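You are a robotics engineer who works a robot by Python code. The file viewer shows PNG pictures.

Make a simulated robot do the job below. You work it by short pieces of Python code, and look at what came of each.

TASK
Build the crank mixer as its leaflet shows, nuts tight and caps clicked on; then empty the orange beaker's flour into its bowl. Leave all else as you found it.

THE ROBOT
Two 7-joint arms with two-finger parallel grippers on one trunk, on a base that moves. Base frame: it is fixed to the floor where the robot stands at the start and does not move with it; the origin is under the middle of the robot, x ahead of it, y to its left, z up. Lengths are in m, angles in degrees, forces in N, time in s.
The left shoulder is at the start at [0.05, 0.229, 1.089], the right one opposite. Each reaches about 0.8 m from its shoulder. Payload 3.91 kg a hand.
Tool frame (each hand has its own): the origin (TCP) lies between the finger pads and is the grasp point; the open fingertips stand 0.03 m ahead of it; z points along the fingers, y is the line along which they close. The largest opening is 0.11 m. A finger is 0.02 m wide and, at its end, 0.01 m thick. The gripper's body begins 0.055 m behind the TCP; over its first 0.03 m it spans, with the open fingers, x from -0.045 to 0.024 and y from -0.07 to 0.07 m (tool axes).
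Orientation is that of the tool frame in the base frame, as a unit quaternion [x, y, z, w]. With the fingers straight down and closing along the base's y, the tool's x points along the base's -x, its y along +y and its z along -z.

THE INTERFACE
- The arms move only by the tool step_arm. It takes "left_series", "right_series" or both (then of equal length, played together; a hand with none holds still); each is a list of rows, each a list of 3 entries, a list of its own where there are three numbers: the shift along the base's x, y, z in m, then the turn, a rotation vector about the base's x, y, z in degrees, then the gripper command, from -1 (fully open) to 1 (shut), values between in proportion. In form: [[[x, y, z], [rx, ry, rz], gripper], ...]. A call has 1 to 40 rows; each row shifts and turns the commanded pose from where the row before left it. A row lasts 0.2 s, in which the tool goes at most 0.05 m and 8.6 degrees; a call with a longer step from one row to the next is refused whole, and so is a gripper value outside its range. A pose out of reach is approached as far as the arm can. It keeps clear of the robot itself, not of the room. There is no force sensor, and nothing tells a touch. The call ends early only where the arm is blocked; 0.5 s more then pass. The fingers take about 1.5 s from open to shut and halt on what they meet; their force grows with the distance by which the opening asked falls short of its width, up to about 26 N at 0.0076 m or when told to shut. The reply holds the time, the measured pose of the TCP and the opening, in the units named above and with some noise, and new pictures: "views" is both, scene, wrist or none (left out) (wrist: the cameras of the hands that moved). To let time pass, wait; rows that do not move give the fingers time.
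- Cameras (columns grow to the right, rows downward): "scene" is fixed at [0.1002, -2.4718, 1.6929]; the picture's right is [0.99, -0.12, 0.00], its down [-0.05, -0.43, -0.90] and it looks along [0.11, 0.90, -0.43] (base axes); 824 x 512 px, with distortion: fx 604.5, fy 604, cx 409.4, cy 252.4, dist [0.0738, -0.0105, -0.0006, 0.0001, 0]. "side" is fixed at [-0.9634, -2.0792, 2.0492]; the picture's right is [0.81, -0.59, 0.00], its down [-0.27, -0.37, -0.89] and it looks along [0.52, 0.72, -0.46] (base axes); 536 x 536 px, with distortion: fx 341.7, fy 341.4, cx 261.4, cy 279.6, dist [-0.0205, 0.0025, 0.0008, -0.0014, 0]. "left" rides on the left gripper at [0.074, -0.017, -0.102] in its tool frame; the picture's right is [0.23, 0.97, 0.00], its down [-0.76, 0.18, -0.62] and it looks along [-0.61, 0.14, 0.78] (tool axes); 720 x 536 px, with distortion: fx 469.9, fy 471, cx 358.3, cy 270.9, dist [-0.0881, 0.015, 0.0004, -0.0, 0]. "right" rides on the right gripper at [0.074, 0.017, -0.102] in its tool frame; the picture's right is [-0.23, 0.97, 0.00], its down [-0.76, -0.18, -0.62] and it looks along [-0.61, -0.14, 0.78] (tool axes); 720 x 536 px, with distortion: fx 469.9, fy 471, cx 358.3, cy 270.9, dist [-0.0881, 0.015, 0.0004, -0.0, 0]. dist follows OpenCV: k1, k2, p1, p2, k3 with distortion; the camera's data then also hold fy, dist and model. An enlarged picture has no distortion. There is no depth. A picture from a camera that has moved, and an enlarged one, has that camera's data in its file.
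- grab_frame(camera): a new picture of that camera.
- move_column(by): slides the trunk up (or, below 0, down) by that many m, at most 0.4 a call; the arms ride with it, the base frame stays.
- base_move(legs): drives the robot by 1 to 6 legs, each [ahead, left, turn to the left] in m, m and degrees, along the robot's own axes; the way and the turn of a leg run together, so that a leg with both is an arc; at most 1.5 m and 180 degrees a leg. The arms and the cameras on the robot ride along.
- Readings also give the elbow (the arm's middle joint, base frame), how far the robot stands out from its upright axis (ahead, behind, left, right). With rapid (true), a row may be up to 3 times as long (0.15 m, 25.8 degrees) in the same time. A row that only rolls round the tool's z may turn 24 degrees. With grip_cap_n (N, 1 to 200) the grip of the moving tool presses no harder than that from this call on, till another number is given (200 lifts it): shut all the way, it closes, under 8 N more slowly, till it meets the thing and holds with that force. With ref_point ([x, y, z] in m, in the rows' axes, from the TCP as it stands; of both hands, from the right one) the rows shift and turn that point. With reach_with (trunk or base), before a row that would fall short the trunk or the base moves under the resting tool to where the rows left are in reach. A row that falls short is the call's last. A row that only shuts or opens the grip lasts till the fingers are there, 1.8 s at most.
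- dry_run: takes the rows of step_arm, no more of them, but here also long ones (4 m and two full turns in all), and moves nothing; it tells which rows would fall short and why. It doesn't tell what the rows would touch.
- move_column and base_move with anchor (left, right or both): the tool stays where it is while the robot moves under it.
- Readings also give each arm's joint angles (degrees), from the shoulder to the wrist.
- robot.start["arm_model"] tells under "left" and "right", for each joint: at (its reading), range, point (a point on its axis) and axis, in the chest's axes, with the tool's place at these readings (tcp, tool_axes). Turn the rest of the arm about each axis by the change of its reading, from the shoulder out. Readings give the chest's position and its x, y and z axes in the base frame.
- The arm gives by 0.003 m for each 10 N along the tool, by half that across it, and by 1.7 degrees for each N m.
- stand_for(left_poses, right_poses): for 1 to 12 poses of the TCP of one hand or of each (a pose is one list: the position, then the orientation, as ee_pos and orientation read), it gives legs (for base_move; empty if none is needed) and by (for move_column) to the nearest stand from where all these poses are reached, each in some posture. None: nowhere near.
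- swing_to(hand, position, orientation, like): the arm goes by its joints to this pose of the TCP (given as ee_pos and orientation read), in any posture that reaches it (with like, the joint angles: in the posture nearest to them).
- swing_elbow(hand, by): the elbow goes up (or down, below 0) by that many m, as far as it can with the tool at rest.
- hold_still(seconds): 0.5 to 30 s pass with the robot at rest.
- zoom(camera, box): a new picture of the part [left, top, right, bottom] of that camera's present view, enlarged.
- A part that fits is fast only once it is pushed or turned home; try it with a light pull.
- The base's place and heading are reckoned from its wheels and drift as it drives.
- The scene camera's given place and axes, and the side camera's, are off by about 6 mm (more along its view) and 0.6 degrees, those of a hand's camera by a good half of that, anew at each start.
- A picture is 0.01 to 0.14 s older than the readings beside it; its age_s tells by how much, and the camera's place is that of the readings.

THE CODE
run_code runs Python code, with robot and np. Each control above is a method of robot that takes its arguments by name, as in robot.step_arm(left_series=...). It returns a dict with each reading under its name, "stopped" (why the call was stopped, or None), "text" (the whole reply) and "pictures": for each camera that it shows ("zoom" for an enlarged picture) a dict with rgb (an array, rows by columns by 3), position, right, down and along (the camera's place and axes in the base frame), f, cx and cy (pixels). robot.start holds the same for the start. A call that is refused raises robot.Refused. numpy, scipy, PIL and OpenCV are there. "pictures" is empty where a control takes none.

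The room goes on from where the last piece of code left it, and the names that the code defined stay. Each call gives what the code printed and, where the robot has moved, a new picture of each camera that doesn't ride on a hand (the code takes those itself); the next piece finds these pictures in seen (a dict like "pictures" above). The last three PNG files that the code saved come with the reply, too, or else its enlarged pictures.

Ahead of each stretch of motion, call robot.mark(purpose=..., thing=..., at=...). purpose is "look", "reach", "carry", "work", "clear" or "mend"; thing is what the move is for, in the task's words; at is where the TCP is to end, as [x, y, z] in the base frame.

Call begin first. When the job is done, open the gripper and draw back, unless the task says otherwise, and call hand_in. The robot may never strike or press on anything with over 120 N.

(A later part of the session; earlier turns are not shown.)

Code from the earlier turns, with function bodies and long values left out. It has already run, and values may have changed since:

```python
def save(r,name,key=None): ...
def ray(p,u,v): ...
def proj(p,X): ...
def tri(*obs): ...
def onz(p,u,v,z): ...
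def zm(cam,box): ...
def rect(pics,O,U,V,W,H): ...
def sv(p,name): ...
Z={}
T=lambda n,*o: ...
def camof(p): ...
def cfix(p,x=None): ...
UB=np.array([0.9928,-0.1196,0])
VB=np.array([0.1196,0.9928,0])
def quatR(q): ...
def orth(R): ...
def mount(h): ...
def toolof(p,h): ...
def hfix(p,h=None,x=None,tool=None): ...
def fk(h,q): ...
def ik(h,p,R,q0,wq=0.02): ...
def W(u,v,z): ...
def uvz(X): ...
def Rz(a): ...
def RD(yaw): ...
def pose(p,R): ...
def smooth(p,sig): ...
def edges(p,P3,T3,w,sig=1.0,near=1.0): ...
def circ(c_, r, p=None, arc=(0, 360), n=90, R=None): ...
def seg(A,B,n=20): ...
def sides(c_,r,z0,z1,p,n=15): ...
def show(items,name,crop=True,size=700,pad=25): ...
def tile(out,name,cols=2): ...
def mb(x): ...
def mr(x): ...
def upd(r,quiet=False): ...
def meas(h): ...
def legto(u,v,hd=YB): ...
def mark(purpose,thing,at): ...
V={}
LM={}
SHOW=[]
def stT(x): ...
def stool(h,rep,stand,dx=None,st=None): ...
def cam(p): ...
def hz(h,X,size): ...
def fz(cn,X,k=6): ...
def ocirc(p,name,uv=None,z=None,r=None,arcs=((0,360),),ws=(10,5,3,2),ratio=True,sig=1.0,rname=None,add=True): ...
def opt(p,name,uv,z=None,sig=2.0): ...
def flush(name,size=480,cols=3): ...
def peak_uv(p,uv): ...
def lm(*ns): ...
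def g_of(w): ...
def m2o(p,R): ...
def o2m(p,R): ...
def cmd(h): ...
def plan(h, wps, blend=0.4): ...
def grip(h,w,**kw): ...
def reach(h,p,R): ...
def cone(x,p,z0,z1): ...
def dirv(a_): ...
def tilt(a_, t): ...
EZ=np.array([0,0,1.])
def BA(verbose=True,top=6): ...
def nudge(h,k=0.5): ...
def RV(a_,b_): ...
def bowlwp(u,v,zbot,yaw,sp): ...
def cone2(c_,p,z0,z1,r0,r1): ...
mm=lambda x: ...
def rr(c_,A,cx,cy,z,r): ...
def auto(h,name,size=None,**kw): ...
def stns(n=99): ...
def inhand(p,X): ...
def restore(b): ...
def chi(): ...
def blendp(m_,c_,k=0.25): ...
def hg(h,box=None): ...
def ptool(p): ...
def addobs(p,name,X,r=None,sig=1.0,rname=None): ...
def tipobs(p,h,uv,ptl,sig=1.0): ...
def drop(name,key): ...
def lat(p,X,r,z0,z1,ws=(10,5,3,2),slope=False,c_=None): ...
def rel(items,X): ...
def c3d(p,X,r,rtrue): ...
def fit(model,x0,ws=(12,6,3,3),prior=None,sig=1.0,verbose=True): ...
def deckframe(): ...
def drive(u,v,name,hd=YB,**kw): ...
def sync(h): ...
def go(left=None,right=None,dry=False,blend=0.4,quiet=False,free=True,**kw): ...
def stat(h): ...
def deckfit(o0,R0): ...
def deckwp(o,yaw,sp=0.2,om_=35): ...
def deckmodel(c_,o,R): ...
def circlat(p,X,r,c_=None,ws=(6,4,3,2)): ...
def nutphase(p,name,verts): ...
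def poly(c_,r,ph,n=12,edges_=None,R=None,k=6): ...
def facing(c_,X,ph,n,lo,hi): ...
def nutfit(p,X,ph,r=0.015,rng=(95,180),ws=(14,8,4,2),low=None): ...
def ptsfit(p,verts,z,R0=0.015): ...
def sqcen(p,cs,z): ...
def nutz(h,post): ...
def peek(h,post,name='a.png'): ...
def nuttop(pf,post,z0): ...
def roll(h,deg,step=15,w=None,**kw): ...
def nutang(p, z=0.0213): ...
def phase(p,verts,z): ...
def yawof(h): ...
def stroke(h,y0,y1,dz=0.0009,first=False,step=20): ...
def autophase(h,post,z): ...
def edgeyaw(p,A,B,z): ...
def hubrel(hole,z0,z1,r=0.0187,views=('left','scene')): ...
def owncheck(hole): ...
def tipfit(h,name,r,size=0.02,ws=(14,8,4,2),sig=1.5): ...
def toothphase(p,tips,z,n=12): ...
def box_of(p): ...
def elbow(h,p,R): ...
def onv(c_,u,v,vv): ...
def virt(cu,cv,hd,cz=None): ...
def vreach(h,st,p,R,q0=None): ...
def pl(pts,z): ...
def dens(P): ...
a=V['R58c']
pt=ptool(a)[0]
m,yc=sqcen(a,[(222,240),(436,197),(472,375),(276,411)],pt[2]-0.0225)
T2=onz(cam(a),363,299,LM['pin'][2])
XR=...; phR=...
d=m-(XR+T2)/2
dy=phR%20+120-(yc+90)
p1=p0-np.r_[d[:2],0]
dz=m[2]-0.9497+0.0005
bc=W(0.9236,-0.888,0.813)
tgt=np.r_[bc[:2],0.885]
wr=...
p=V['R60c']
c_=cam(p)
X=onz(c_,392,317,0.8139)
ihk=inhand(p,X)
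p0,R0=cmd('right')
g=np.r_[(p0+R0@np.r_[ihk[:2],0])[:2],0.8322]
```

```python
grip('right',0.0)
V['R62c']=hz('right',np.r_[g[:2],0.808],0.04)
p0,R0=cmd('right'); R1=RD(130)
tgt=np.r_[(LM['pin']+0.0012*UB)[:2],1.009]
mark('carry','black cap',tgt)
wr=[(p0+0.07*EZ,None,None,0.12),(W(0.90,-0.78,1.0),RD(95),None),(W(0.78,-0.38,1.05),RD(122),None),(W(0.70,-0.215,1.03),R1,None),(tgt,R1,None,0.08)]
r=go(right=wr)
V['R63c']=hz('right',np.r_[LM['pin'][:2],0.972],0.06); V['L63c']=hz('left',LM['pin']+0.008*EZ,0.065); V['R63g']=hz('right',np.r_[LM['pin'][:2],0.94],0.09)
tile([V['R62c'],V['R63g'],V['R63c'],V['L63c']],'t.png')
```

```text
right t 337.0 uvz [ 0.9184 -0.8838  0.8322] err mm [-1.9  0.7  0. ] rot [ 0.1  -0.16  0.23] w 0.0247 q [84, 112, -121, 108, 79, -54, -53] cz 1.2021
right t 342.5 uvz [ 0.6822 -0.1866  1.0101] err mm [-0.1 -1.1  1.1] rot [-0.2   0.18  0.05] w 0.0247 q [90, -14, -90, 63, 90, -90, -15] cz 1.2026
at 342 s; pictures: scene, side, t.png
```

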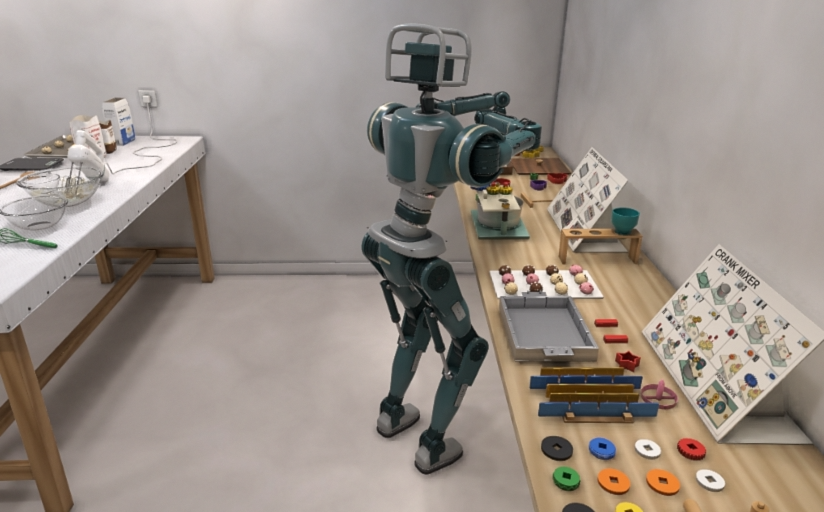

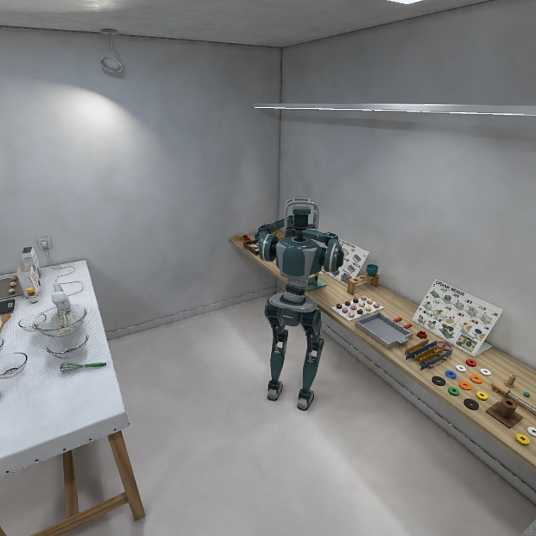

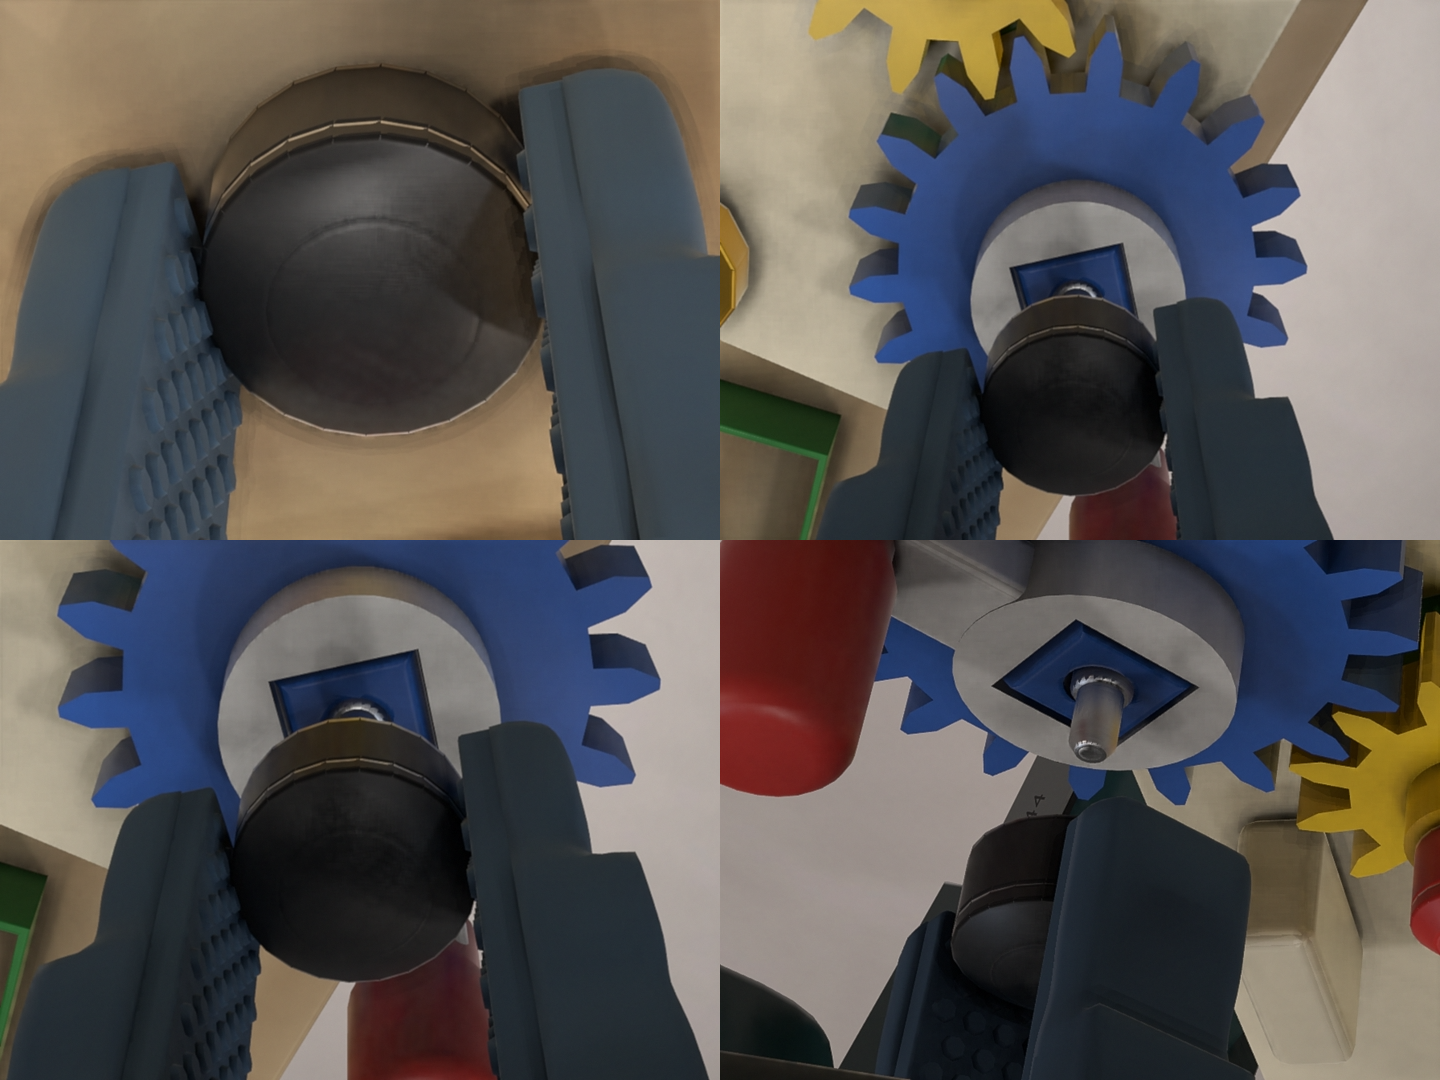

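```python
V['R63p']=hz('right',LM['postL'],0.04)
ocirc(V['R63p'],'postL',r=0.003,rname='x',ratio=False,ws=(14,8,4,2))
opt(V['L63c'],'pin',(371,213)); BA(1)
q=V['R62c']; cq=cam(q)
Xk,rk=ptsfit(q,[(203,290),(238,383),(285,417),(367,435),(450,415),(520,366),(380,137),(290,152),(470,163),(222,210)],0.8111,0.013); ihk=inhand(q,Xk); print('rim',rk,ihk, inhand(q,onz(cq,375,311,0.8139)))
a=V['R63c']; pt,Rt=ptool(a); print(uvz(pt))
Ck,rk=ptsfit(a,[(233,325),(262,402),(296,430),(352,441),(412,428),(455,392),(359,231),(296,243),(425,252)],pt[2]-ihk[2],0.013); print('cap',uvz(Ck),rk,inhand(a,Ck))
tt=[(302,38),(391,33),(476,61),(541,117),(578,191),(586,267),(565,341),(157,358),(131,289),(131,214),(159,140),(219,77)]
for z in (0.9397,0.9387): 
    phR,XR=toothphase(V['R63g'],tt,z,18); print((uvz(Ck)-uvz(XR))*1000)
print('vs LM pin',(uvz(Ck)-uvz(LM['pin']))*1000)
b=V['L63c']; cb=cam(b)
for X_,r_ in ((Ck,0.013),(Ck-0.0111*EZ,0.013)): SHOW.append((cb,circ(X_,r_)))
flush('f.png',size=600)
```

```text
postL uvz [ 0.7483 -0.1489  0.9377] r 0.00298 med 0.15 n 89
worst [(1.3, ('stn', ('left', 132))), (1.3, ('stn', ('right', 141))), (1.3, ('stn', ('right', 107))), (1.1, ('stn', ('right', 2))), (1.1, ('stn', ('right', 113))), (1.0, ('stn', ('right', 34)))]
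rim 0.012767944906706682 [ 0.0004 -0.0001  0.0211] [0.0006 0.0002 0.0183]
[ 0.6816 -0.1857  1.0094]
cap [ 0.6818 -0.1859  0.9883] 0.012595549088787709 [ 0.0003 -0.0001  0.0211]
gear [ 0.6808 -0.1851  0.9397] 0.03949736677928257 phase -9.811171042407151
[ 1.0045 -0.8301 48.5636]
gear [ 0.6806 -0.1847  0.9387] 0.039725995548692536 phase -9.81117104242785
[ 1.2088 -1.2225 49.5636]
vs LM pin [ 0.7922 -0.4338 28.7721]
at 342 s; pictures: f.png
```

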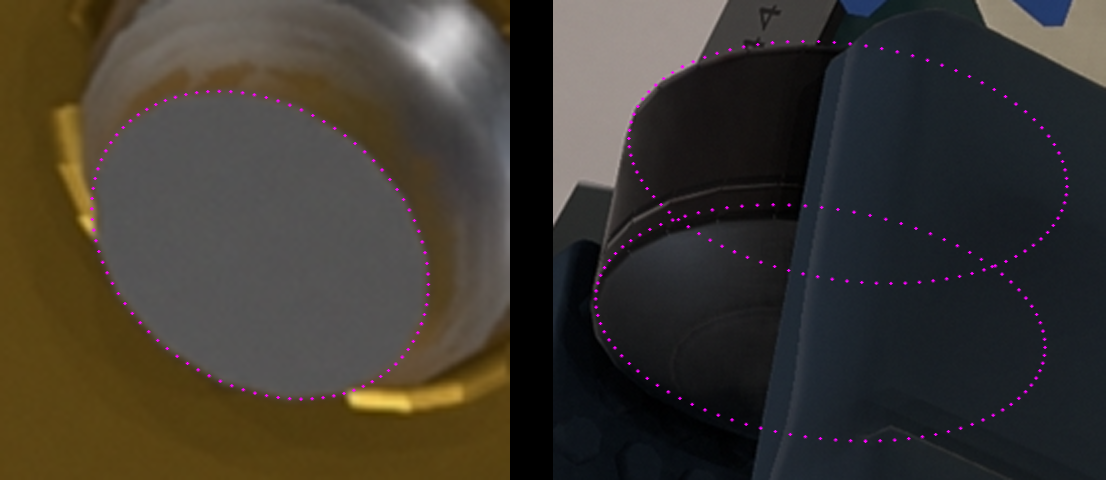

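```python
p0,R0=cmd('right'); p1=p0-0.00065*UB+0.00065*VB; dz=0.0262
mark('work','black cap',p1-(dz+0.0065)*EZ)
r=go(right=[(p1-0.010*EZ,None,None,0.04),(p1-(dz-0.002)*EZ,None,None,0.02),(p1-(dz+0.0065)*EZ,None,None,0.012)],blend=0.3,free=False)
V['R64c']=hz('right',np.r_[LM['pin'][:2],0.955],0.05); V['L64c']=hz('left',LM['pin']-0.004*EZ,0.055)
tile([V['R64c'],V['L64c']],'t.png')
```

```text
right t 344.6 uvz [ 0.6806 -0.1856  0.9832] err mm [-0.9 -0.6  6.8] rot [ 0.25 -0.13  0.  ] w 0.0247 q [87, -14, -92, 63, 88, -88, -15] cz 1.2036
at 345 s; pictures: scene, side, t.png
```

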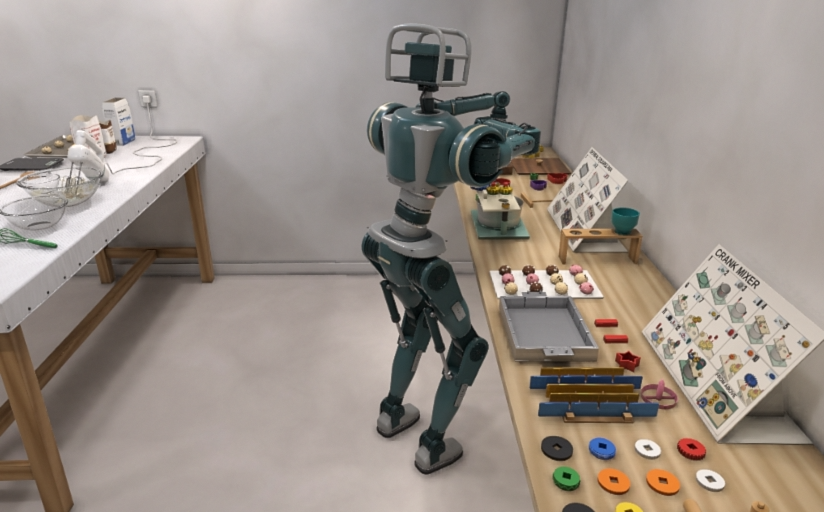

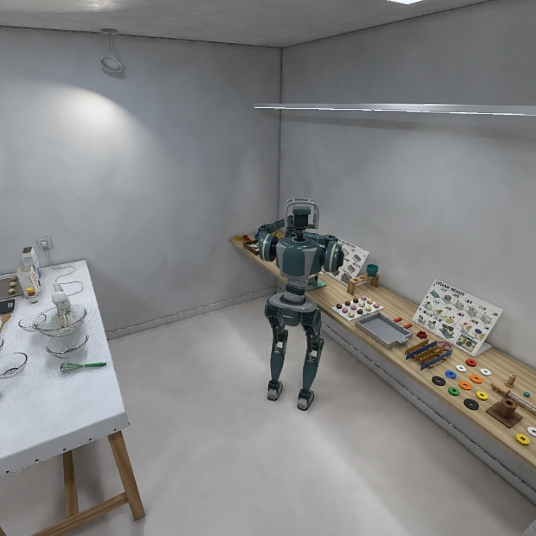

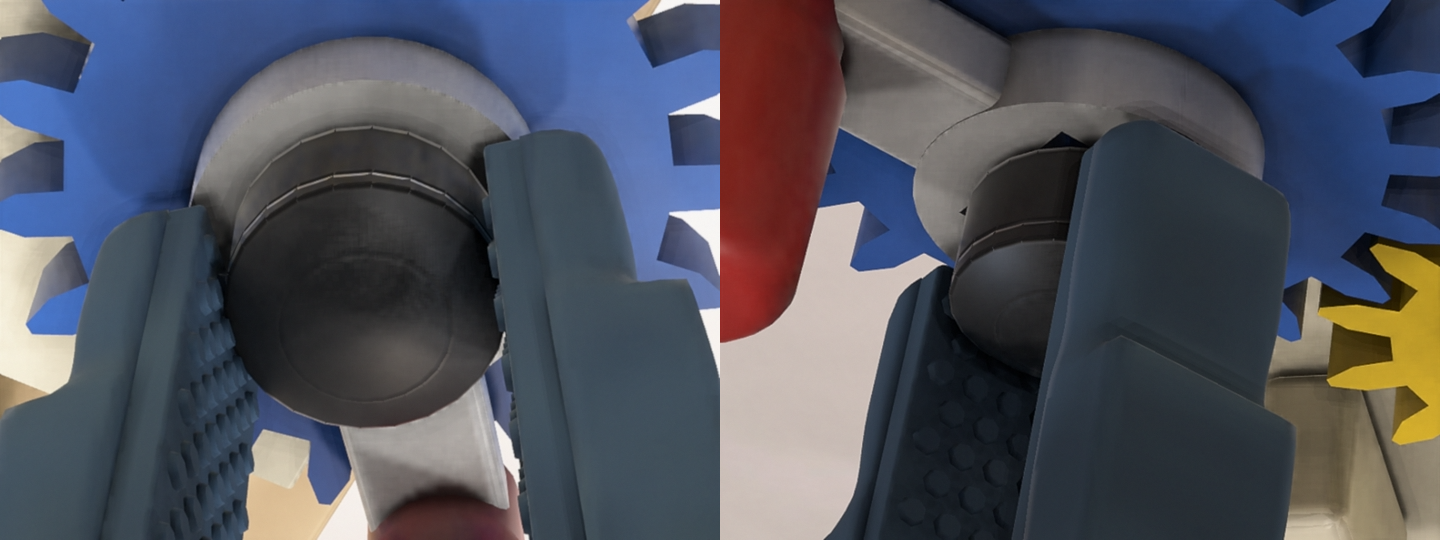

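```python
p0,R0=cmd('right')
mark('work','black cap',p0+0.0085*EZ)
r=go(right=[(p0+0.0085*EZ,None,None,0.02)],free=False)
V['R65c']=hz('right',np.r_[LM['pin'][:2],0.955],0.05); V['L65c']=hz('left',LM['pin']-0.004*EZ,0.055)
tile([V['R65c'],V['L65c']],'t.png')
```

```text
right t 345.8 uvz [ 0.6818 -0.1866  0.983 ] err mm [ 0.3 -1.6 -2. ] rot [ 0.03 -0.08  0.14] w 0.0247 q [87, -14, -92, 63, 88, -88, -15] cz 1.2031
at 346 s; pictures: scene, side, t.png
```

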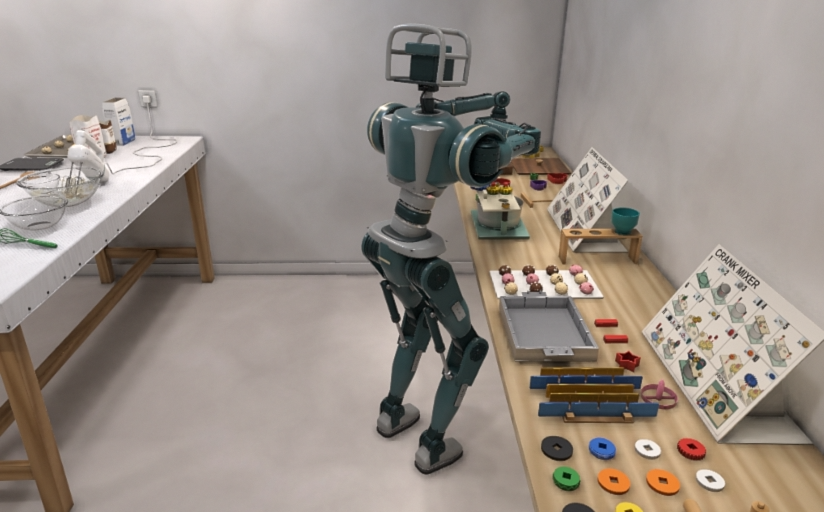

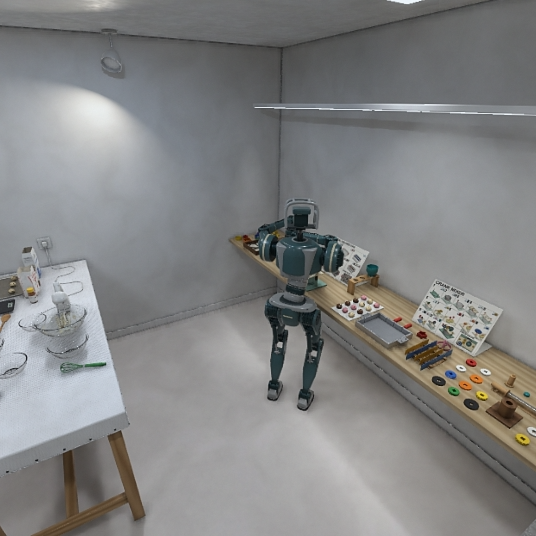

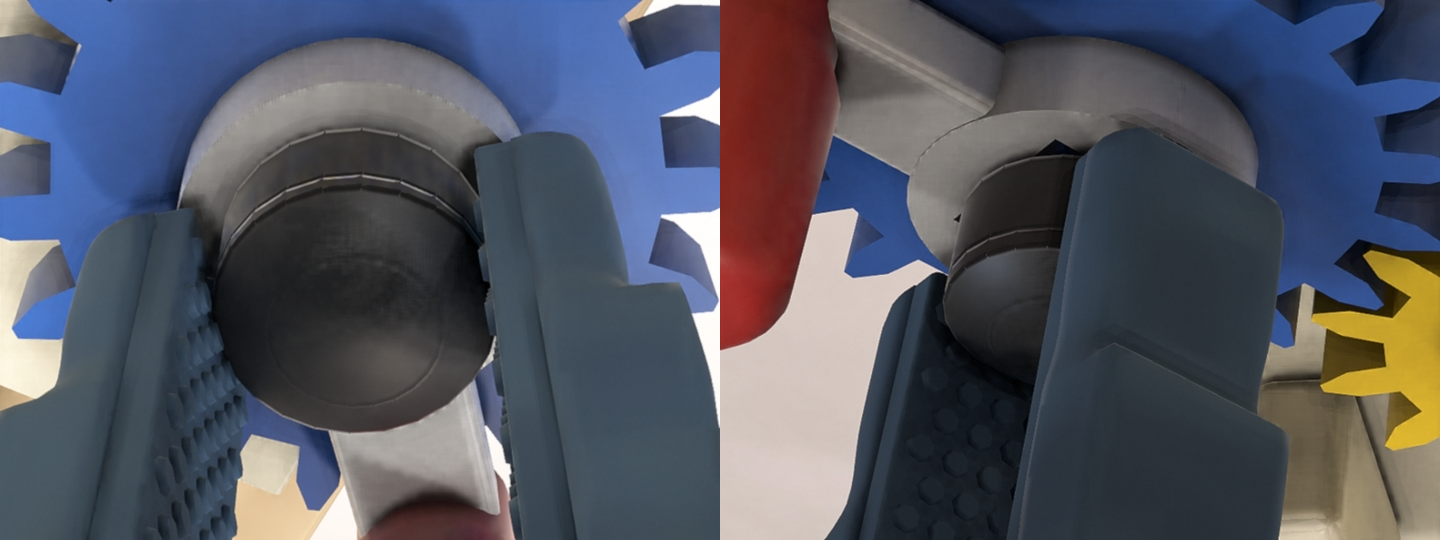

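```python
a=zm('scene',[660,325,760,387]); b=zm('scene',[690,370,790,432]); c=fz('scene',W(0.969,-1.312,0.82),6); d=fz('scene',W(1.111,-0.579,0.95),6)
Z['pink']=c; Z['hop']=d
tile([a,b,c,d],'t.png')
lm('oc','rc','hopper','pink','lTL','lTR','lBR')
```

```text
oc [0.7925 0.0961 0.8281] sd [ 3.71  5.02 13.86] r 0.02287
rc [0.8246 0.2125 0.8281] sd [ 5.29  8.85 13.86] r 0.04080
hopper [ 1.1126 -0.5791  0.9764] sd [2.67 3.31 1.91] 
pink [ 0.9712 -1.3148  0.8514] sd [2.5  2.62 2.43] 
lTL [ 1.1807 -1.0394  1.0658] sd [3.03 3.01 2.02] 
lTR [ 1.1862 -1.4589  1.0655] sd [3.81 2.98 2.58] 
lBR [ 1.0307 -1.4671  0.8119] sd [2.95 2.68 2.9 ]
at 346 s; pictures: t.png
```

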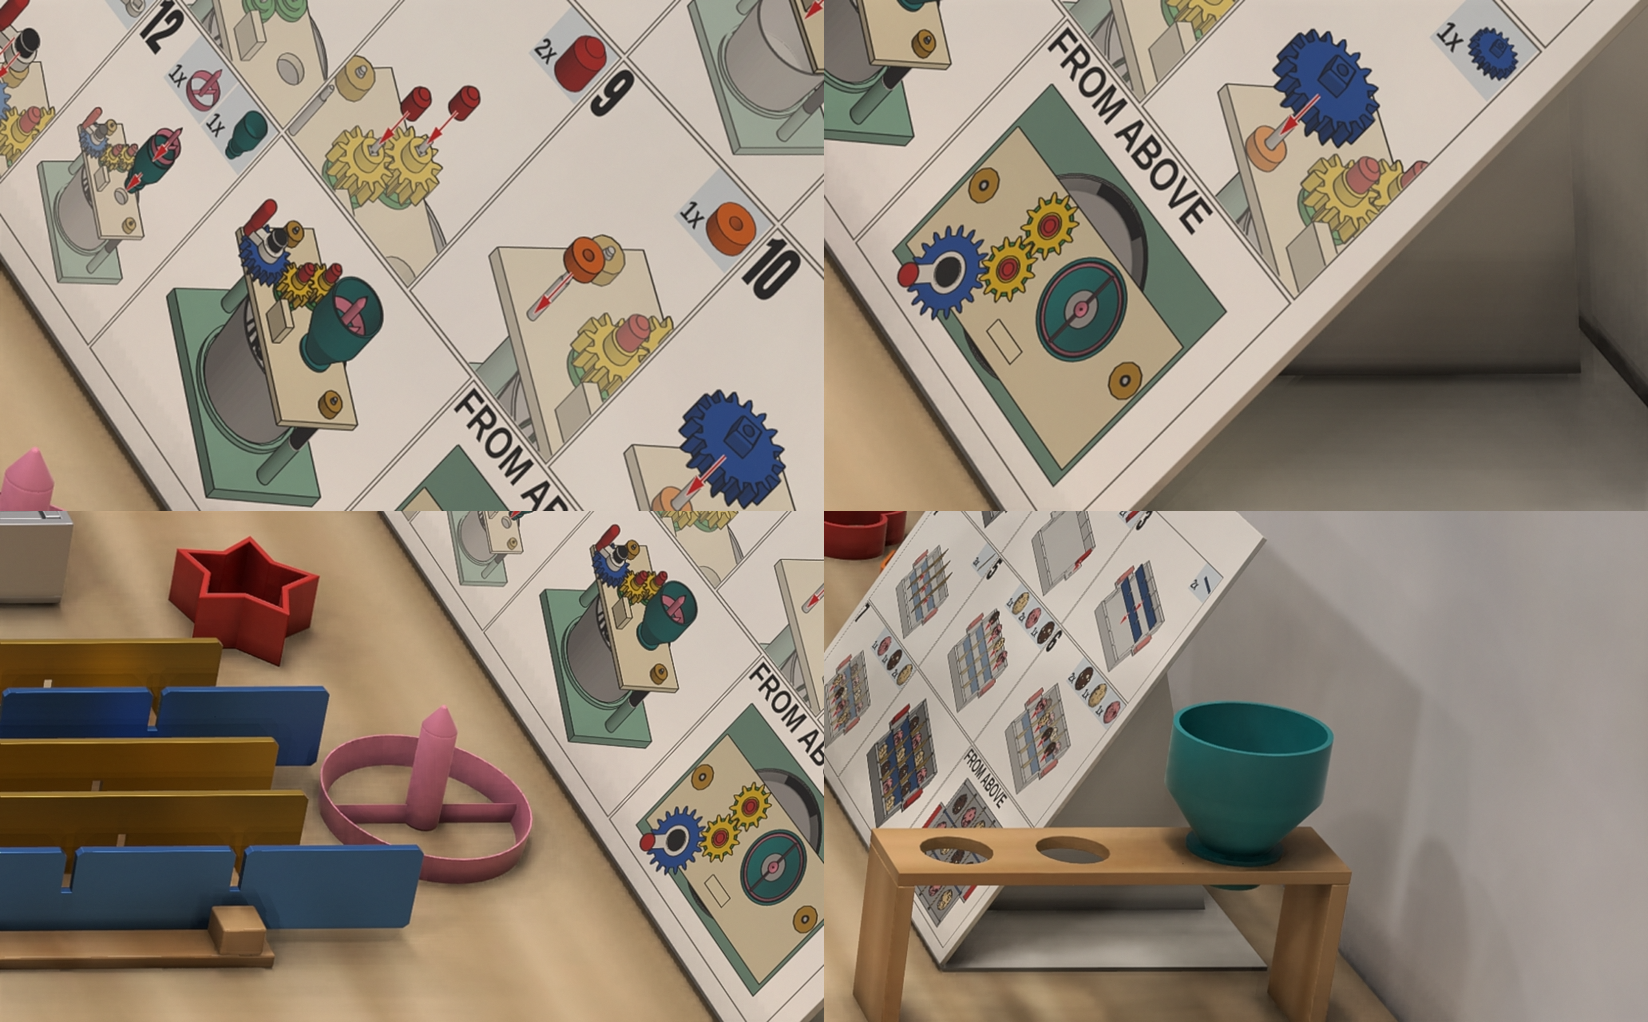

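```python
c_=cam(Z['hop'])
print('leaflet corner',onv(c_,441,28,-0.516),'foot',uvz(onz(c_,120,458,0.8)))
for nm,u,v,vv in (('rim L',349,211,-0.579),('rim R',509,226,-0.579),('cyl L',343,262,-0.579),('cyl R',504,277,-0.579),('flange L',363,338,-0.579),('flange R',457,341,-0.579),('neck L',378,333,-0.579),('neck R',445,337,-0.579),('spout front',412,379,-0.597)):
    print(nm,onv(c_,u,v,vv))
e=fz('side',W(1.12,-0.55,1.0),6); Z['hop2']=e; sv(e,'t.png')
c_=cam(Z['pink'])
print('ring',[uvz(onz(c_,u,v-511,0.812)) for u,v in ((321,775),(533,815),(390,735),(465,860))], 'bar',uvz(onz(c_,335,805-511,0.808)),uvz(onz(c_,518,806-511,0.808)))
print('spike',[onv(c_,u,v-511,-1.3148) for u,v in ((443,706),(423,730),(456,734),(406,820),(438,822))])
```

```text
leaflet corner [ 1.1267 -0.516   1.0638] foot [ 0.9791 -0.5141  0.8   ]
rim L [ 1.0683 -0.579   0.9795]
rim R [ 1.1576 -0.579   0.9707]
cyl L [ 1.0692 -0.579   0.9494]
cyl R [ 1.1597 -0.579   0.9404]
flange L [ 1.0868 -0.579   0.9038]
flange R [ 1.1395 -0.579   0.902 ]
neck L [ 1.0947 -0.579   0.9068]
neck R [ 1.1325 -0.579   0.9044]
spout front [ 1.1109 -0.597   0.8867]
ring [array([ 0.9363, -1.3038,  0.812 ]), array([ 1.009 , -1.3284,  0.812 ]), array([ 0.9723, -1.2786,  0.812 ]), array([ 0.9728, -1.3549,  0.812 ])] bar [ 0.9377 -1.3171  0.808 ] [ 1.0082 -1.3178  0.808 ]
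spike [array([ 0.9725, -1.3148,  0.8528]), array([ 0.9668, -1.3148,  0.8417]), array([ 0.9798, -1.3148,  0.8398]), array([ 0.9675, -1.3148,  0.799 ]), array([ 0.9801, -1.3148,  0.798 ])]
at 346 s; pictures: t.png
```

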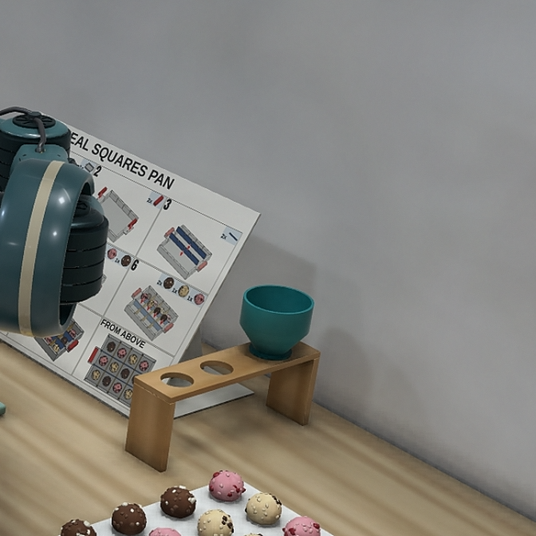

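```python
p0,R0=cmd('right')
mark('clear','black cap',p0+0.06*EZ)
r=go(right=[(p0-0.0018*EZ,None,None,0.02)],free=False,quiet=True)
grip('right',0.038)
LM['hopper']=W(1.113,-0.579,0.975)
tgt=W(1.111,-0.588,1.055)
mark('reach','hopper',tgt)
wr=[(p0+0.06*EZ,None,None,0.12),(W(0.88,-0.46,1.09),RD(105),0.08),(W(1.07,-0.60,1.085),RD(90),0.108),(tgt,RD(90),None,0.10)]
r=go(right=wr)
V['R66']=hg('right'); V['R66h']=hz('right',LM['hopper']-0.01*EZ,0.12); V['L66']=hz('left',W(0.72,-0.22,0.95),0.13)
tile([V['R66'],V['R66h'],V['L66']],'t.png')
```

```text
right t 347.2 uvz [ 0.681  -0.1865  0.9827] err mm [-0.5 -1.5 -0.4] rot [ 0.24 -0.08  0.01] w 0.0379 q [87, -14, -92, 63, 88, -88, -15] cz 1.2032
right t 351.7 uvz [ 1.1105 -0.589   1.0546] err mm [-0.5 -1.  -0.4] rot [ 0.11 -0.15  0.1 ] w 0.106 q [91, 59, -84, 72, 88, -97, -38] cz 1.204
at 352 s; pictures: scene, side, t.png
```

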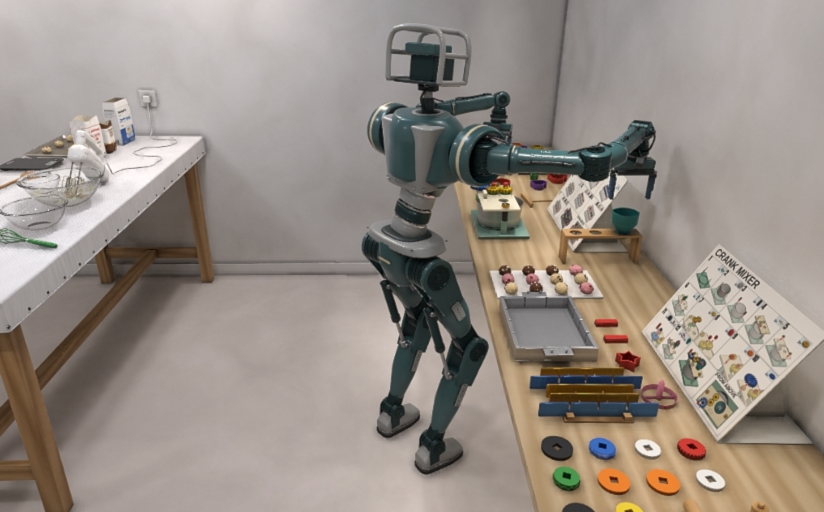

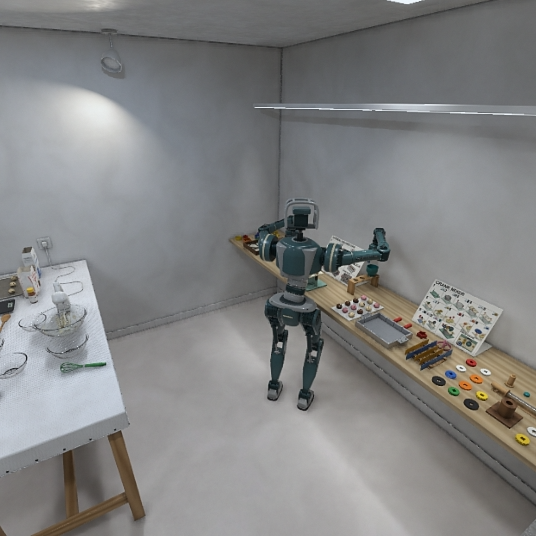

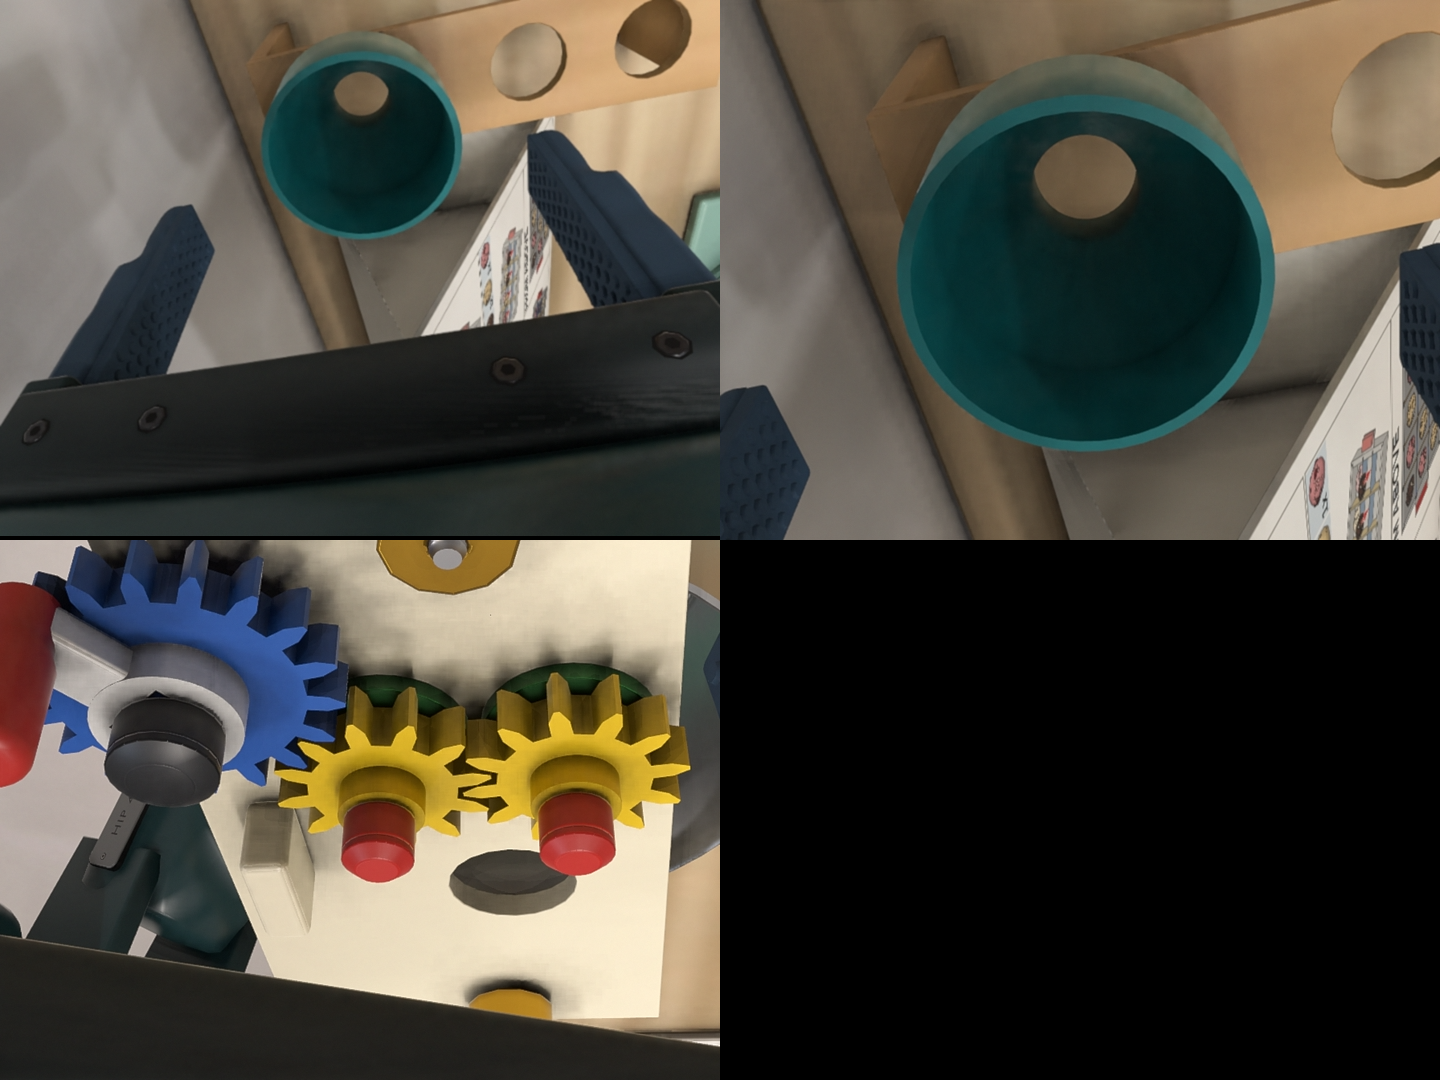

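```python
p=V['R66h']
Xo,ro=ocirc(p,'hopper',uv=(366,285),z=0.975,r=0.0435,ws=(12,6,3,2),add=False) if False else (None,None)
Xo,ro=ptsfit(p,[(177,275),(555,272),(365,94),(370,451),(232,145),(500,145),(235,405),(500,400)],0.975,0.044); print(uvz(Xo),ro)
Xi,ri=ptsfit(p,[(191,275),(541,272),(365,111),(370,441)],0.975,0.041); print(uvz(Xi),ri)
c_=cam(p)
m_=lambda x:[(c_,circ([x[0],x[1],0.975],x[2],c_,(0,360),90))]
x=fit(m_,[Xi[0],Xi[1],ri],ws=(5,3,2),verbose=False); Xi=np.array([x[0],x[1],0.975]); ri=x[2]; SHOW.extend(m_(x)); print('inner',uvz(Xi),ri,inhand(p,Xi))
flush('f.png',size=600)
c0=cam(V['R66'])
def onleaf(c_,u,v):
    o,d=ray(c_,u,v); n=UB-0.577*EZ; t=((W(0.979,0,0.803)-o)@n)/(d@n); return uvz(o+t*d)
print(onleaf(c0,421,334),onleaf(c0,500,200),'wall',uvz(onz(c0,200,35,0.8)),uvz(onz(c0,325,330,0.8)))
print(uvz(onz(c_,365,135,0.885)),uvz(onz(c_,365,219,0.885)))
```

```text
[ 1.1118 -0.5791  0.975 ] 0.04218407075018806
[ 1.1117 -0.5792  0.975 ] 0.038922889555073316
inner [ 1.1118 -0.5792  0.975 ] 0.03889429619622112 [-0.009  -0.0009  0.0799]
[ 1.1004 -0.509   1.0135] [ 1.0428 -0.5064  0.9137] wall [ 1.2208 -0.6177  0.8   ] [ 1.2111 -0.3115  0.8   ]
[ 1.1096 -0.5887  0.885 ] [ 1.1151 -0.564   0.885 ]
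at 352 s; pictures: f.png
```

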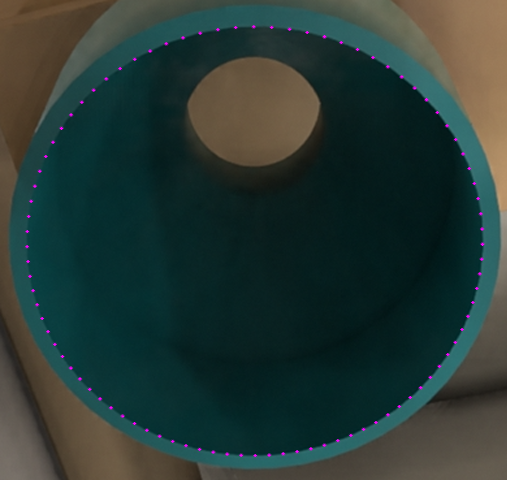

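```python
LM['hopper']=Xi.copy()
p0,R0=cmd('right'); pt=ptool(p)[0]
g=np.r_[(Xi+(p0-pt)-0.001*VB)[:2],0.987]
mark('reach','hopper',g)
r=go(right=[(g+0.035*EZ,None,None,0.08),(g,None,0.10,0.06)])
V['R67h']=hg('right'); Z['h3']=fz('scene',W(1.111,-0.579,1.0),6)
tile([V['R67h'],Z['h3']],'t.png')
```

```text
right t 353.8 uvz [ 1.1114 -0.5793  0.9878] err mm [-0.5  0.7  0.8] rot [ 0.05 -0.09 -0.04] w 0.1005 q [86, 57, -88, 72, 88, -88, -38] cz 1.2013
at 354 s; pictures: scene, side, t.png
```

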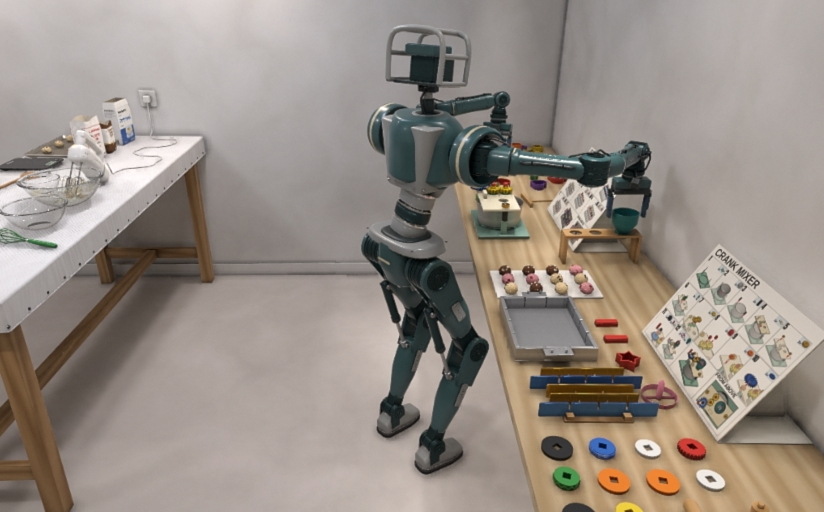

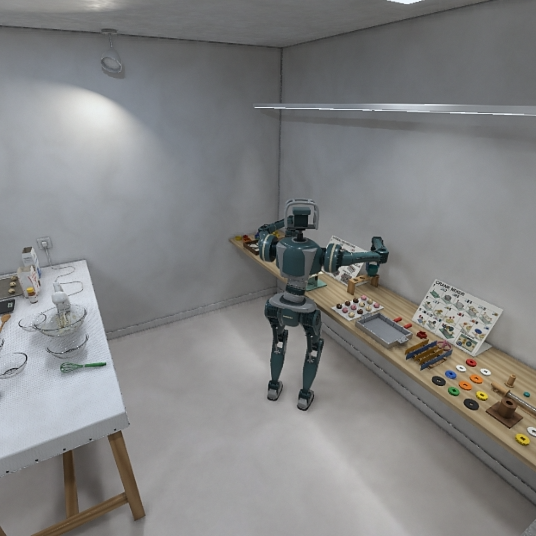

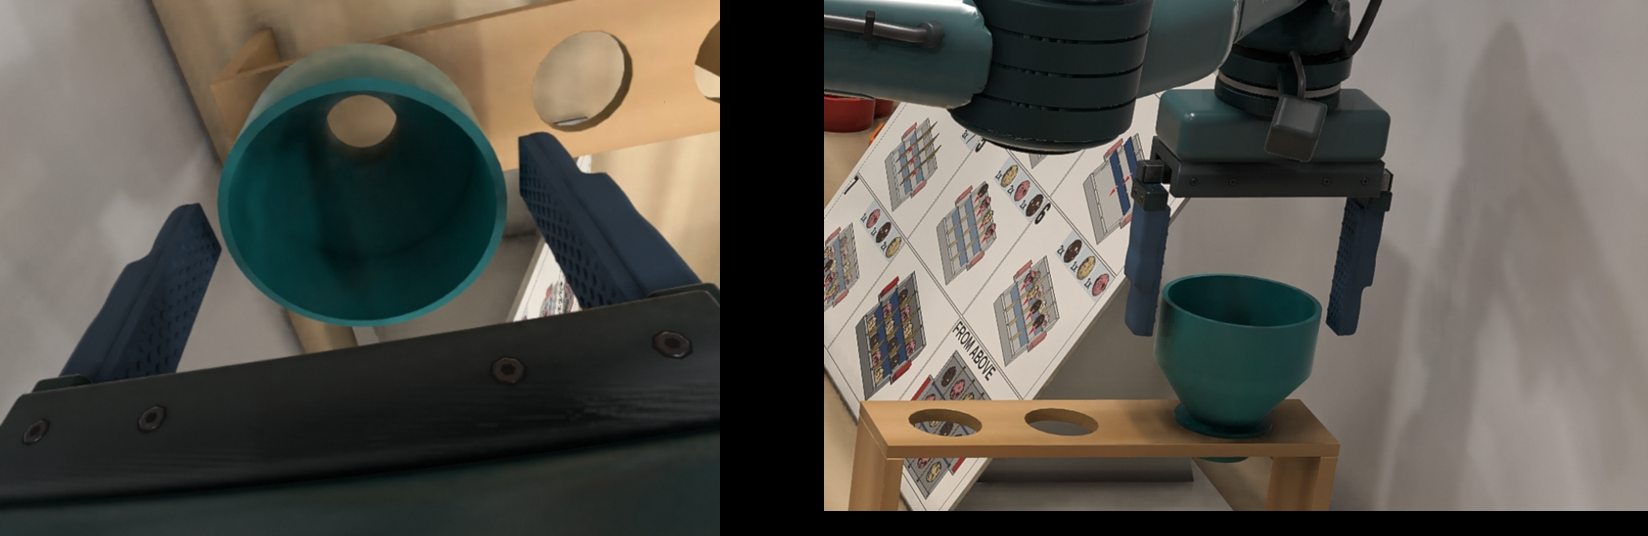

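```python
def rimfit(p,X,z,r,arc=(0,360),ws=(8,4,2),show=True):
    c_=cam(p); m_=lambda x:[(c_,circ([x[0],x[1],z],x[2],c_,arc,90))]
    x=fit(m_,[X[0],X[1],r],ws=ws,verbose=False)
    if show: SHOW.extend(m_(x))
    return np.array([x[0],x[1],z]),x[2]
p=V['R67h']; X0,r0=ptsfit(p,[(229,200),(496,198),(362,92),(362,319)],0.975,0.039)
Xh,rh=rimfit(p,X0,0.975,r0,ws=(3,2)); ihh=inhand(p,Xh); print(uvz(Xh),rh,ihh); flush('f.png')
assert abs(ihh[1])<0.0016
grip('right',0.0)
p0,R0=cmd('right')
mark('carry','hopper',p0+0.035*EZ)
r=go(right=[(p0+0.035*EZ,None,None,0.05)])
V['R68h']=hg('right'); Z['h4']=fz('scene',W(1.111,-0.579,0.97),6)
tile([V['R68h'],Z['h4']],'t.png')
```

```text
[ 1.1106 -0.5804  0.975 ] 0.03872913364381562 [0.0006 0.0011 0.0123]
right t 354.9 uvz [ 1.1113 -0.5794  0.9878] err mm [-0.5  0.6  0.7] rot [ 0.06 -0.11 -0.03] w 0.0832 q [86, 57, -88, 72, 88, -88, -38] cz 1.2013
right t 356.4 uvz [ 1.1116 -0.5789  1.0226] err mm [-0.3  1.   0.5] rot [ 0.04 -0.18  0.1 ] w 0.0832 q [89, 57, -86, 72, 89, -92, -38] cz 1.2013
at 356 s; pictures: scene, side, f.png, t.png
```

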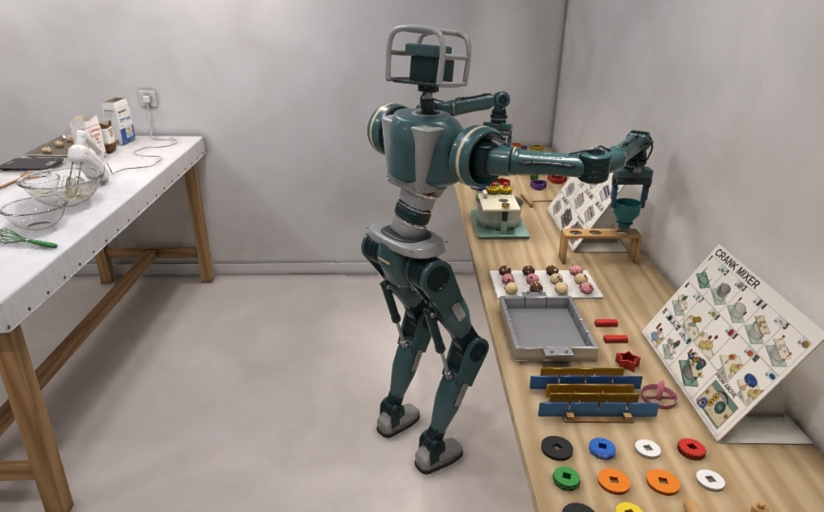

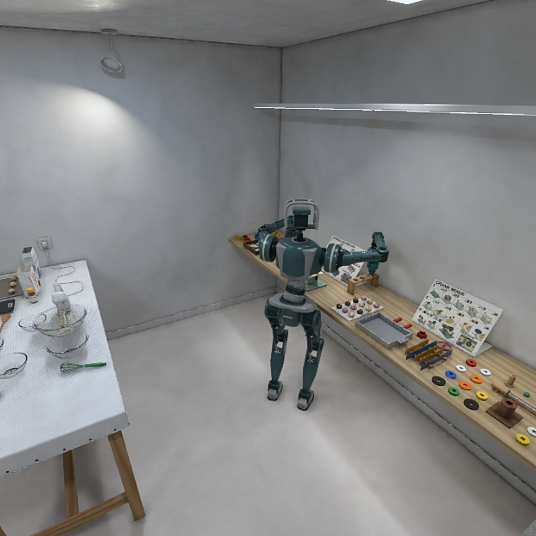

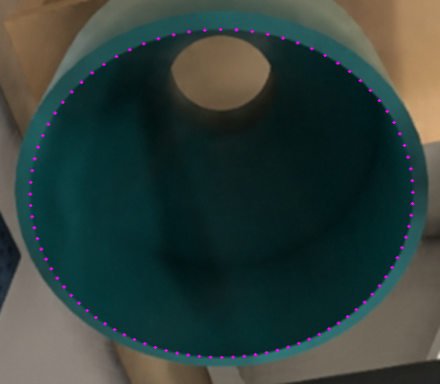

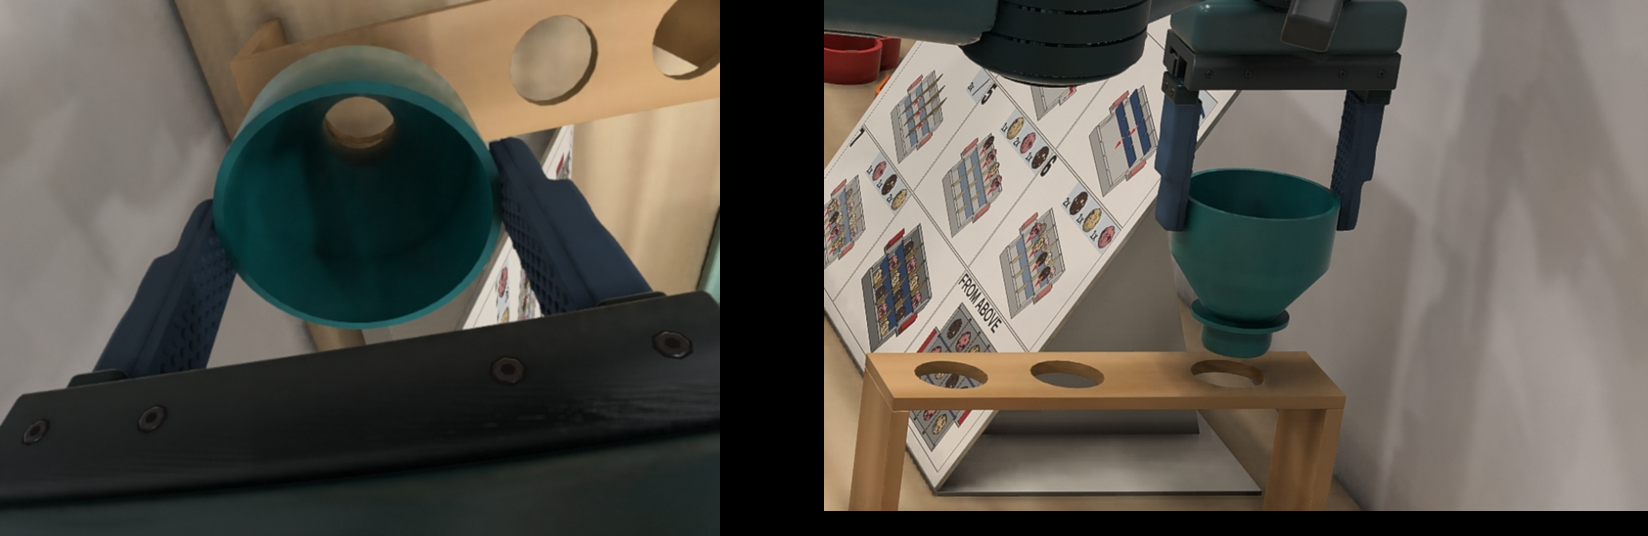

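```python
p=V['R68h']; pt=ptool(p)[0]; Xh,rh=rimfit(p,pt-0.0123*EZ,pt[2]-0.0123,0.0388,ws=(5,3,2)); ihh=inhand(p,Xh); print(rh,ihh); SHOW.clear()
R1=RD(90); tgt=np.r_[(LM['mhop']-R1@np.r_[ihh[:2],0])[:2],1.037]
mark('carry','hopper',tgt)
wr=[(W(1.0,-0.585,1.06),None,None),(W(0.88,-0.48,1.085),None,None),(W(0.765,-0.325,1.075),None,None),(tgt,R1,None,0.08)]
r=go(right=wr)
V['R69h']=hg('right'); V['L69h']=hz('left',LM['mhop']+0.02*EZ,0.09); Z['h5']=fz('scene',LM['mhop']+0.03*EZ,6)
tile([V['R69h'],V['L69h'],Z['h5']],'t.png')
```

```text
0.03898844909130744 [ 0.     -0.0002  0.0123]
right t 359.9 uvz [ 0.7534 -0.3096  1.036 ] err mm [-0.7 -2.2 -1. ] rot [ 0.02 -0.14 -0.01] w 0.0832 q [93, 14, -88, 96, 93, -92, 30] cz 1.1994
at 360 s; pictures: scene, side, t.png
```

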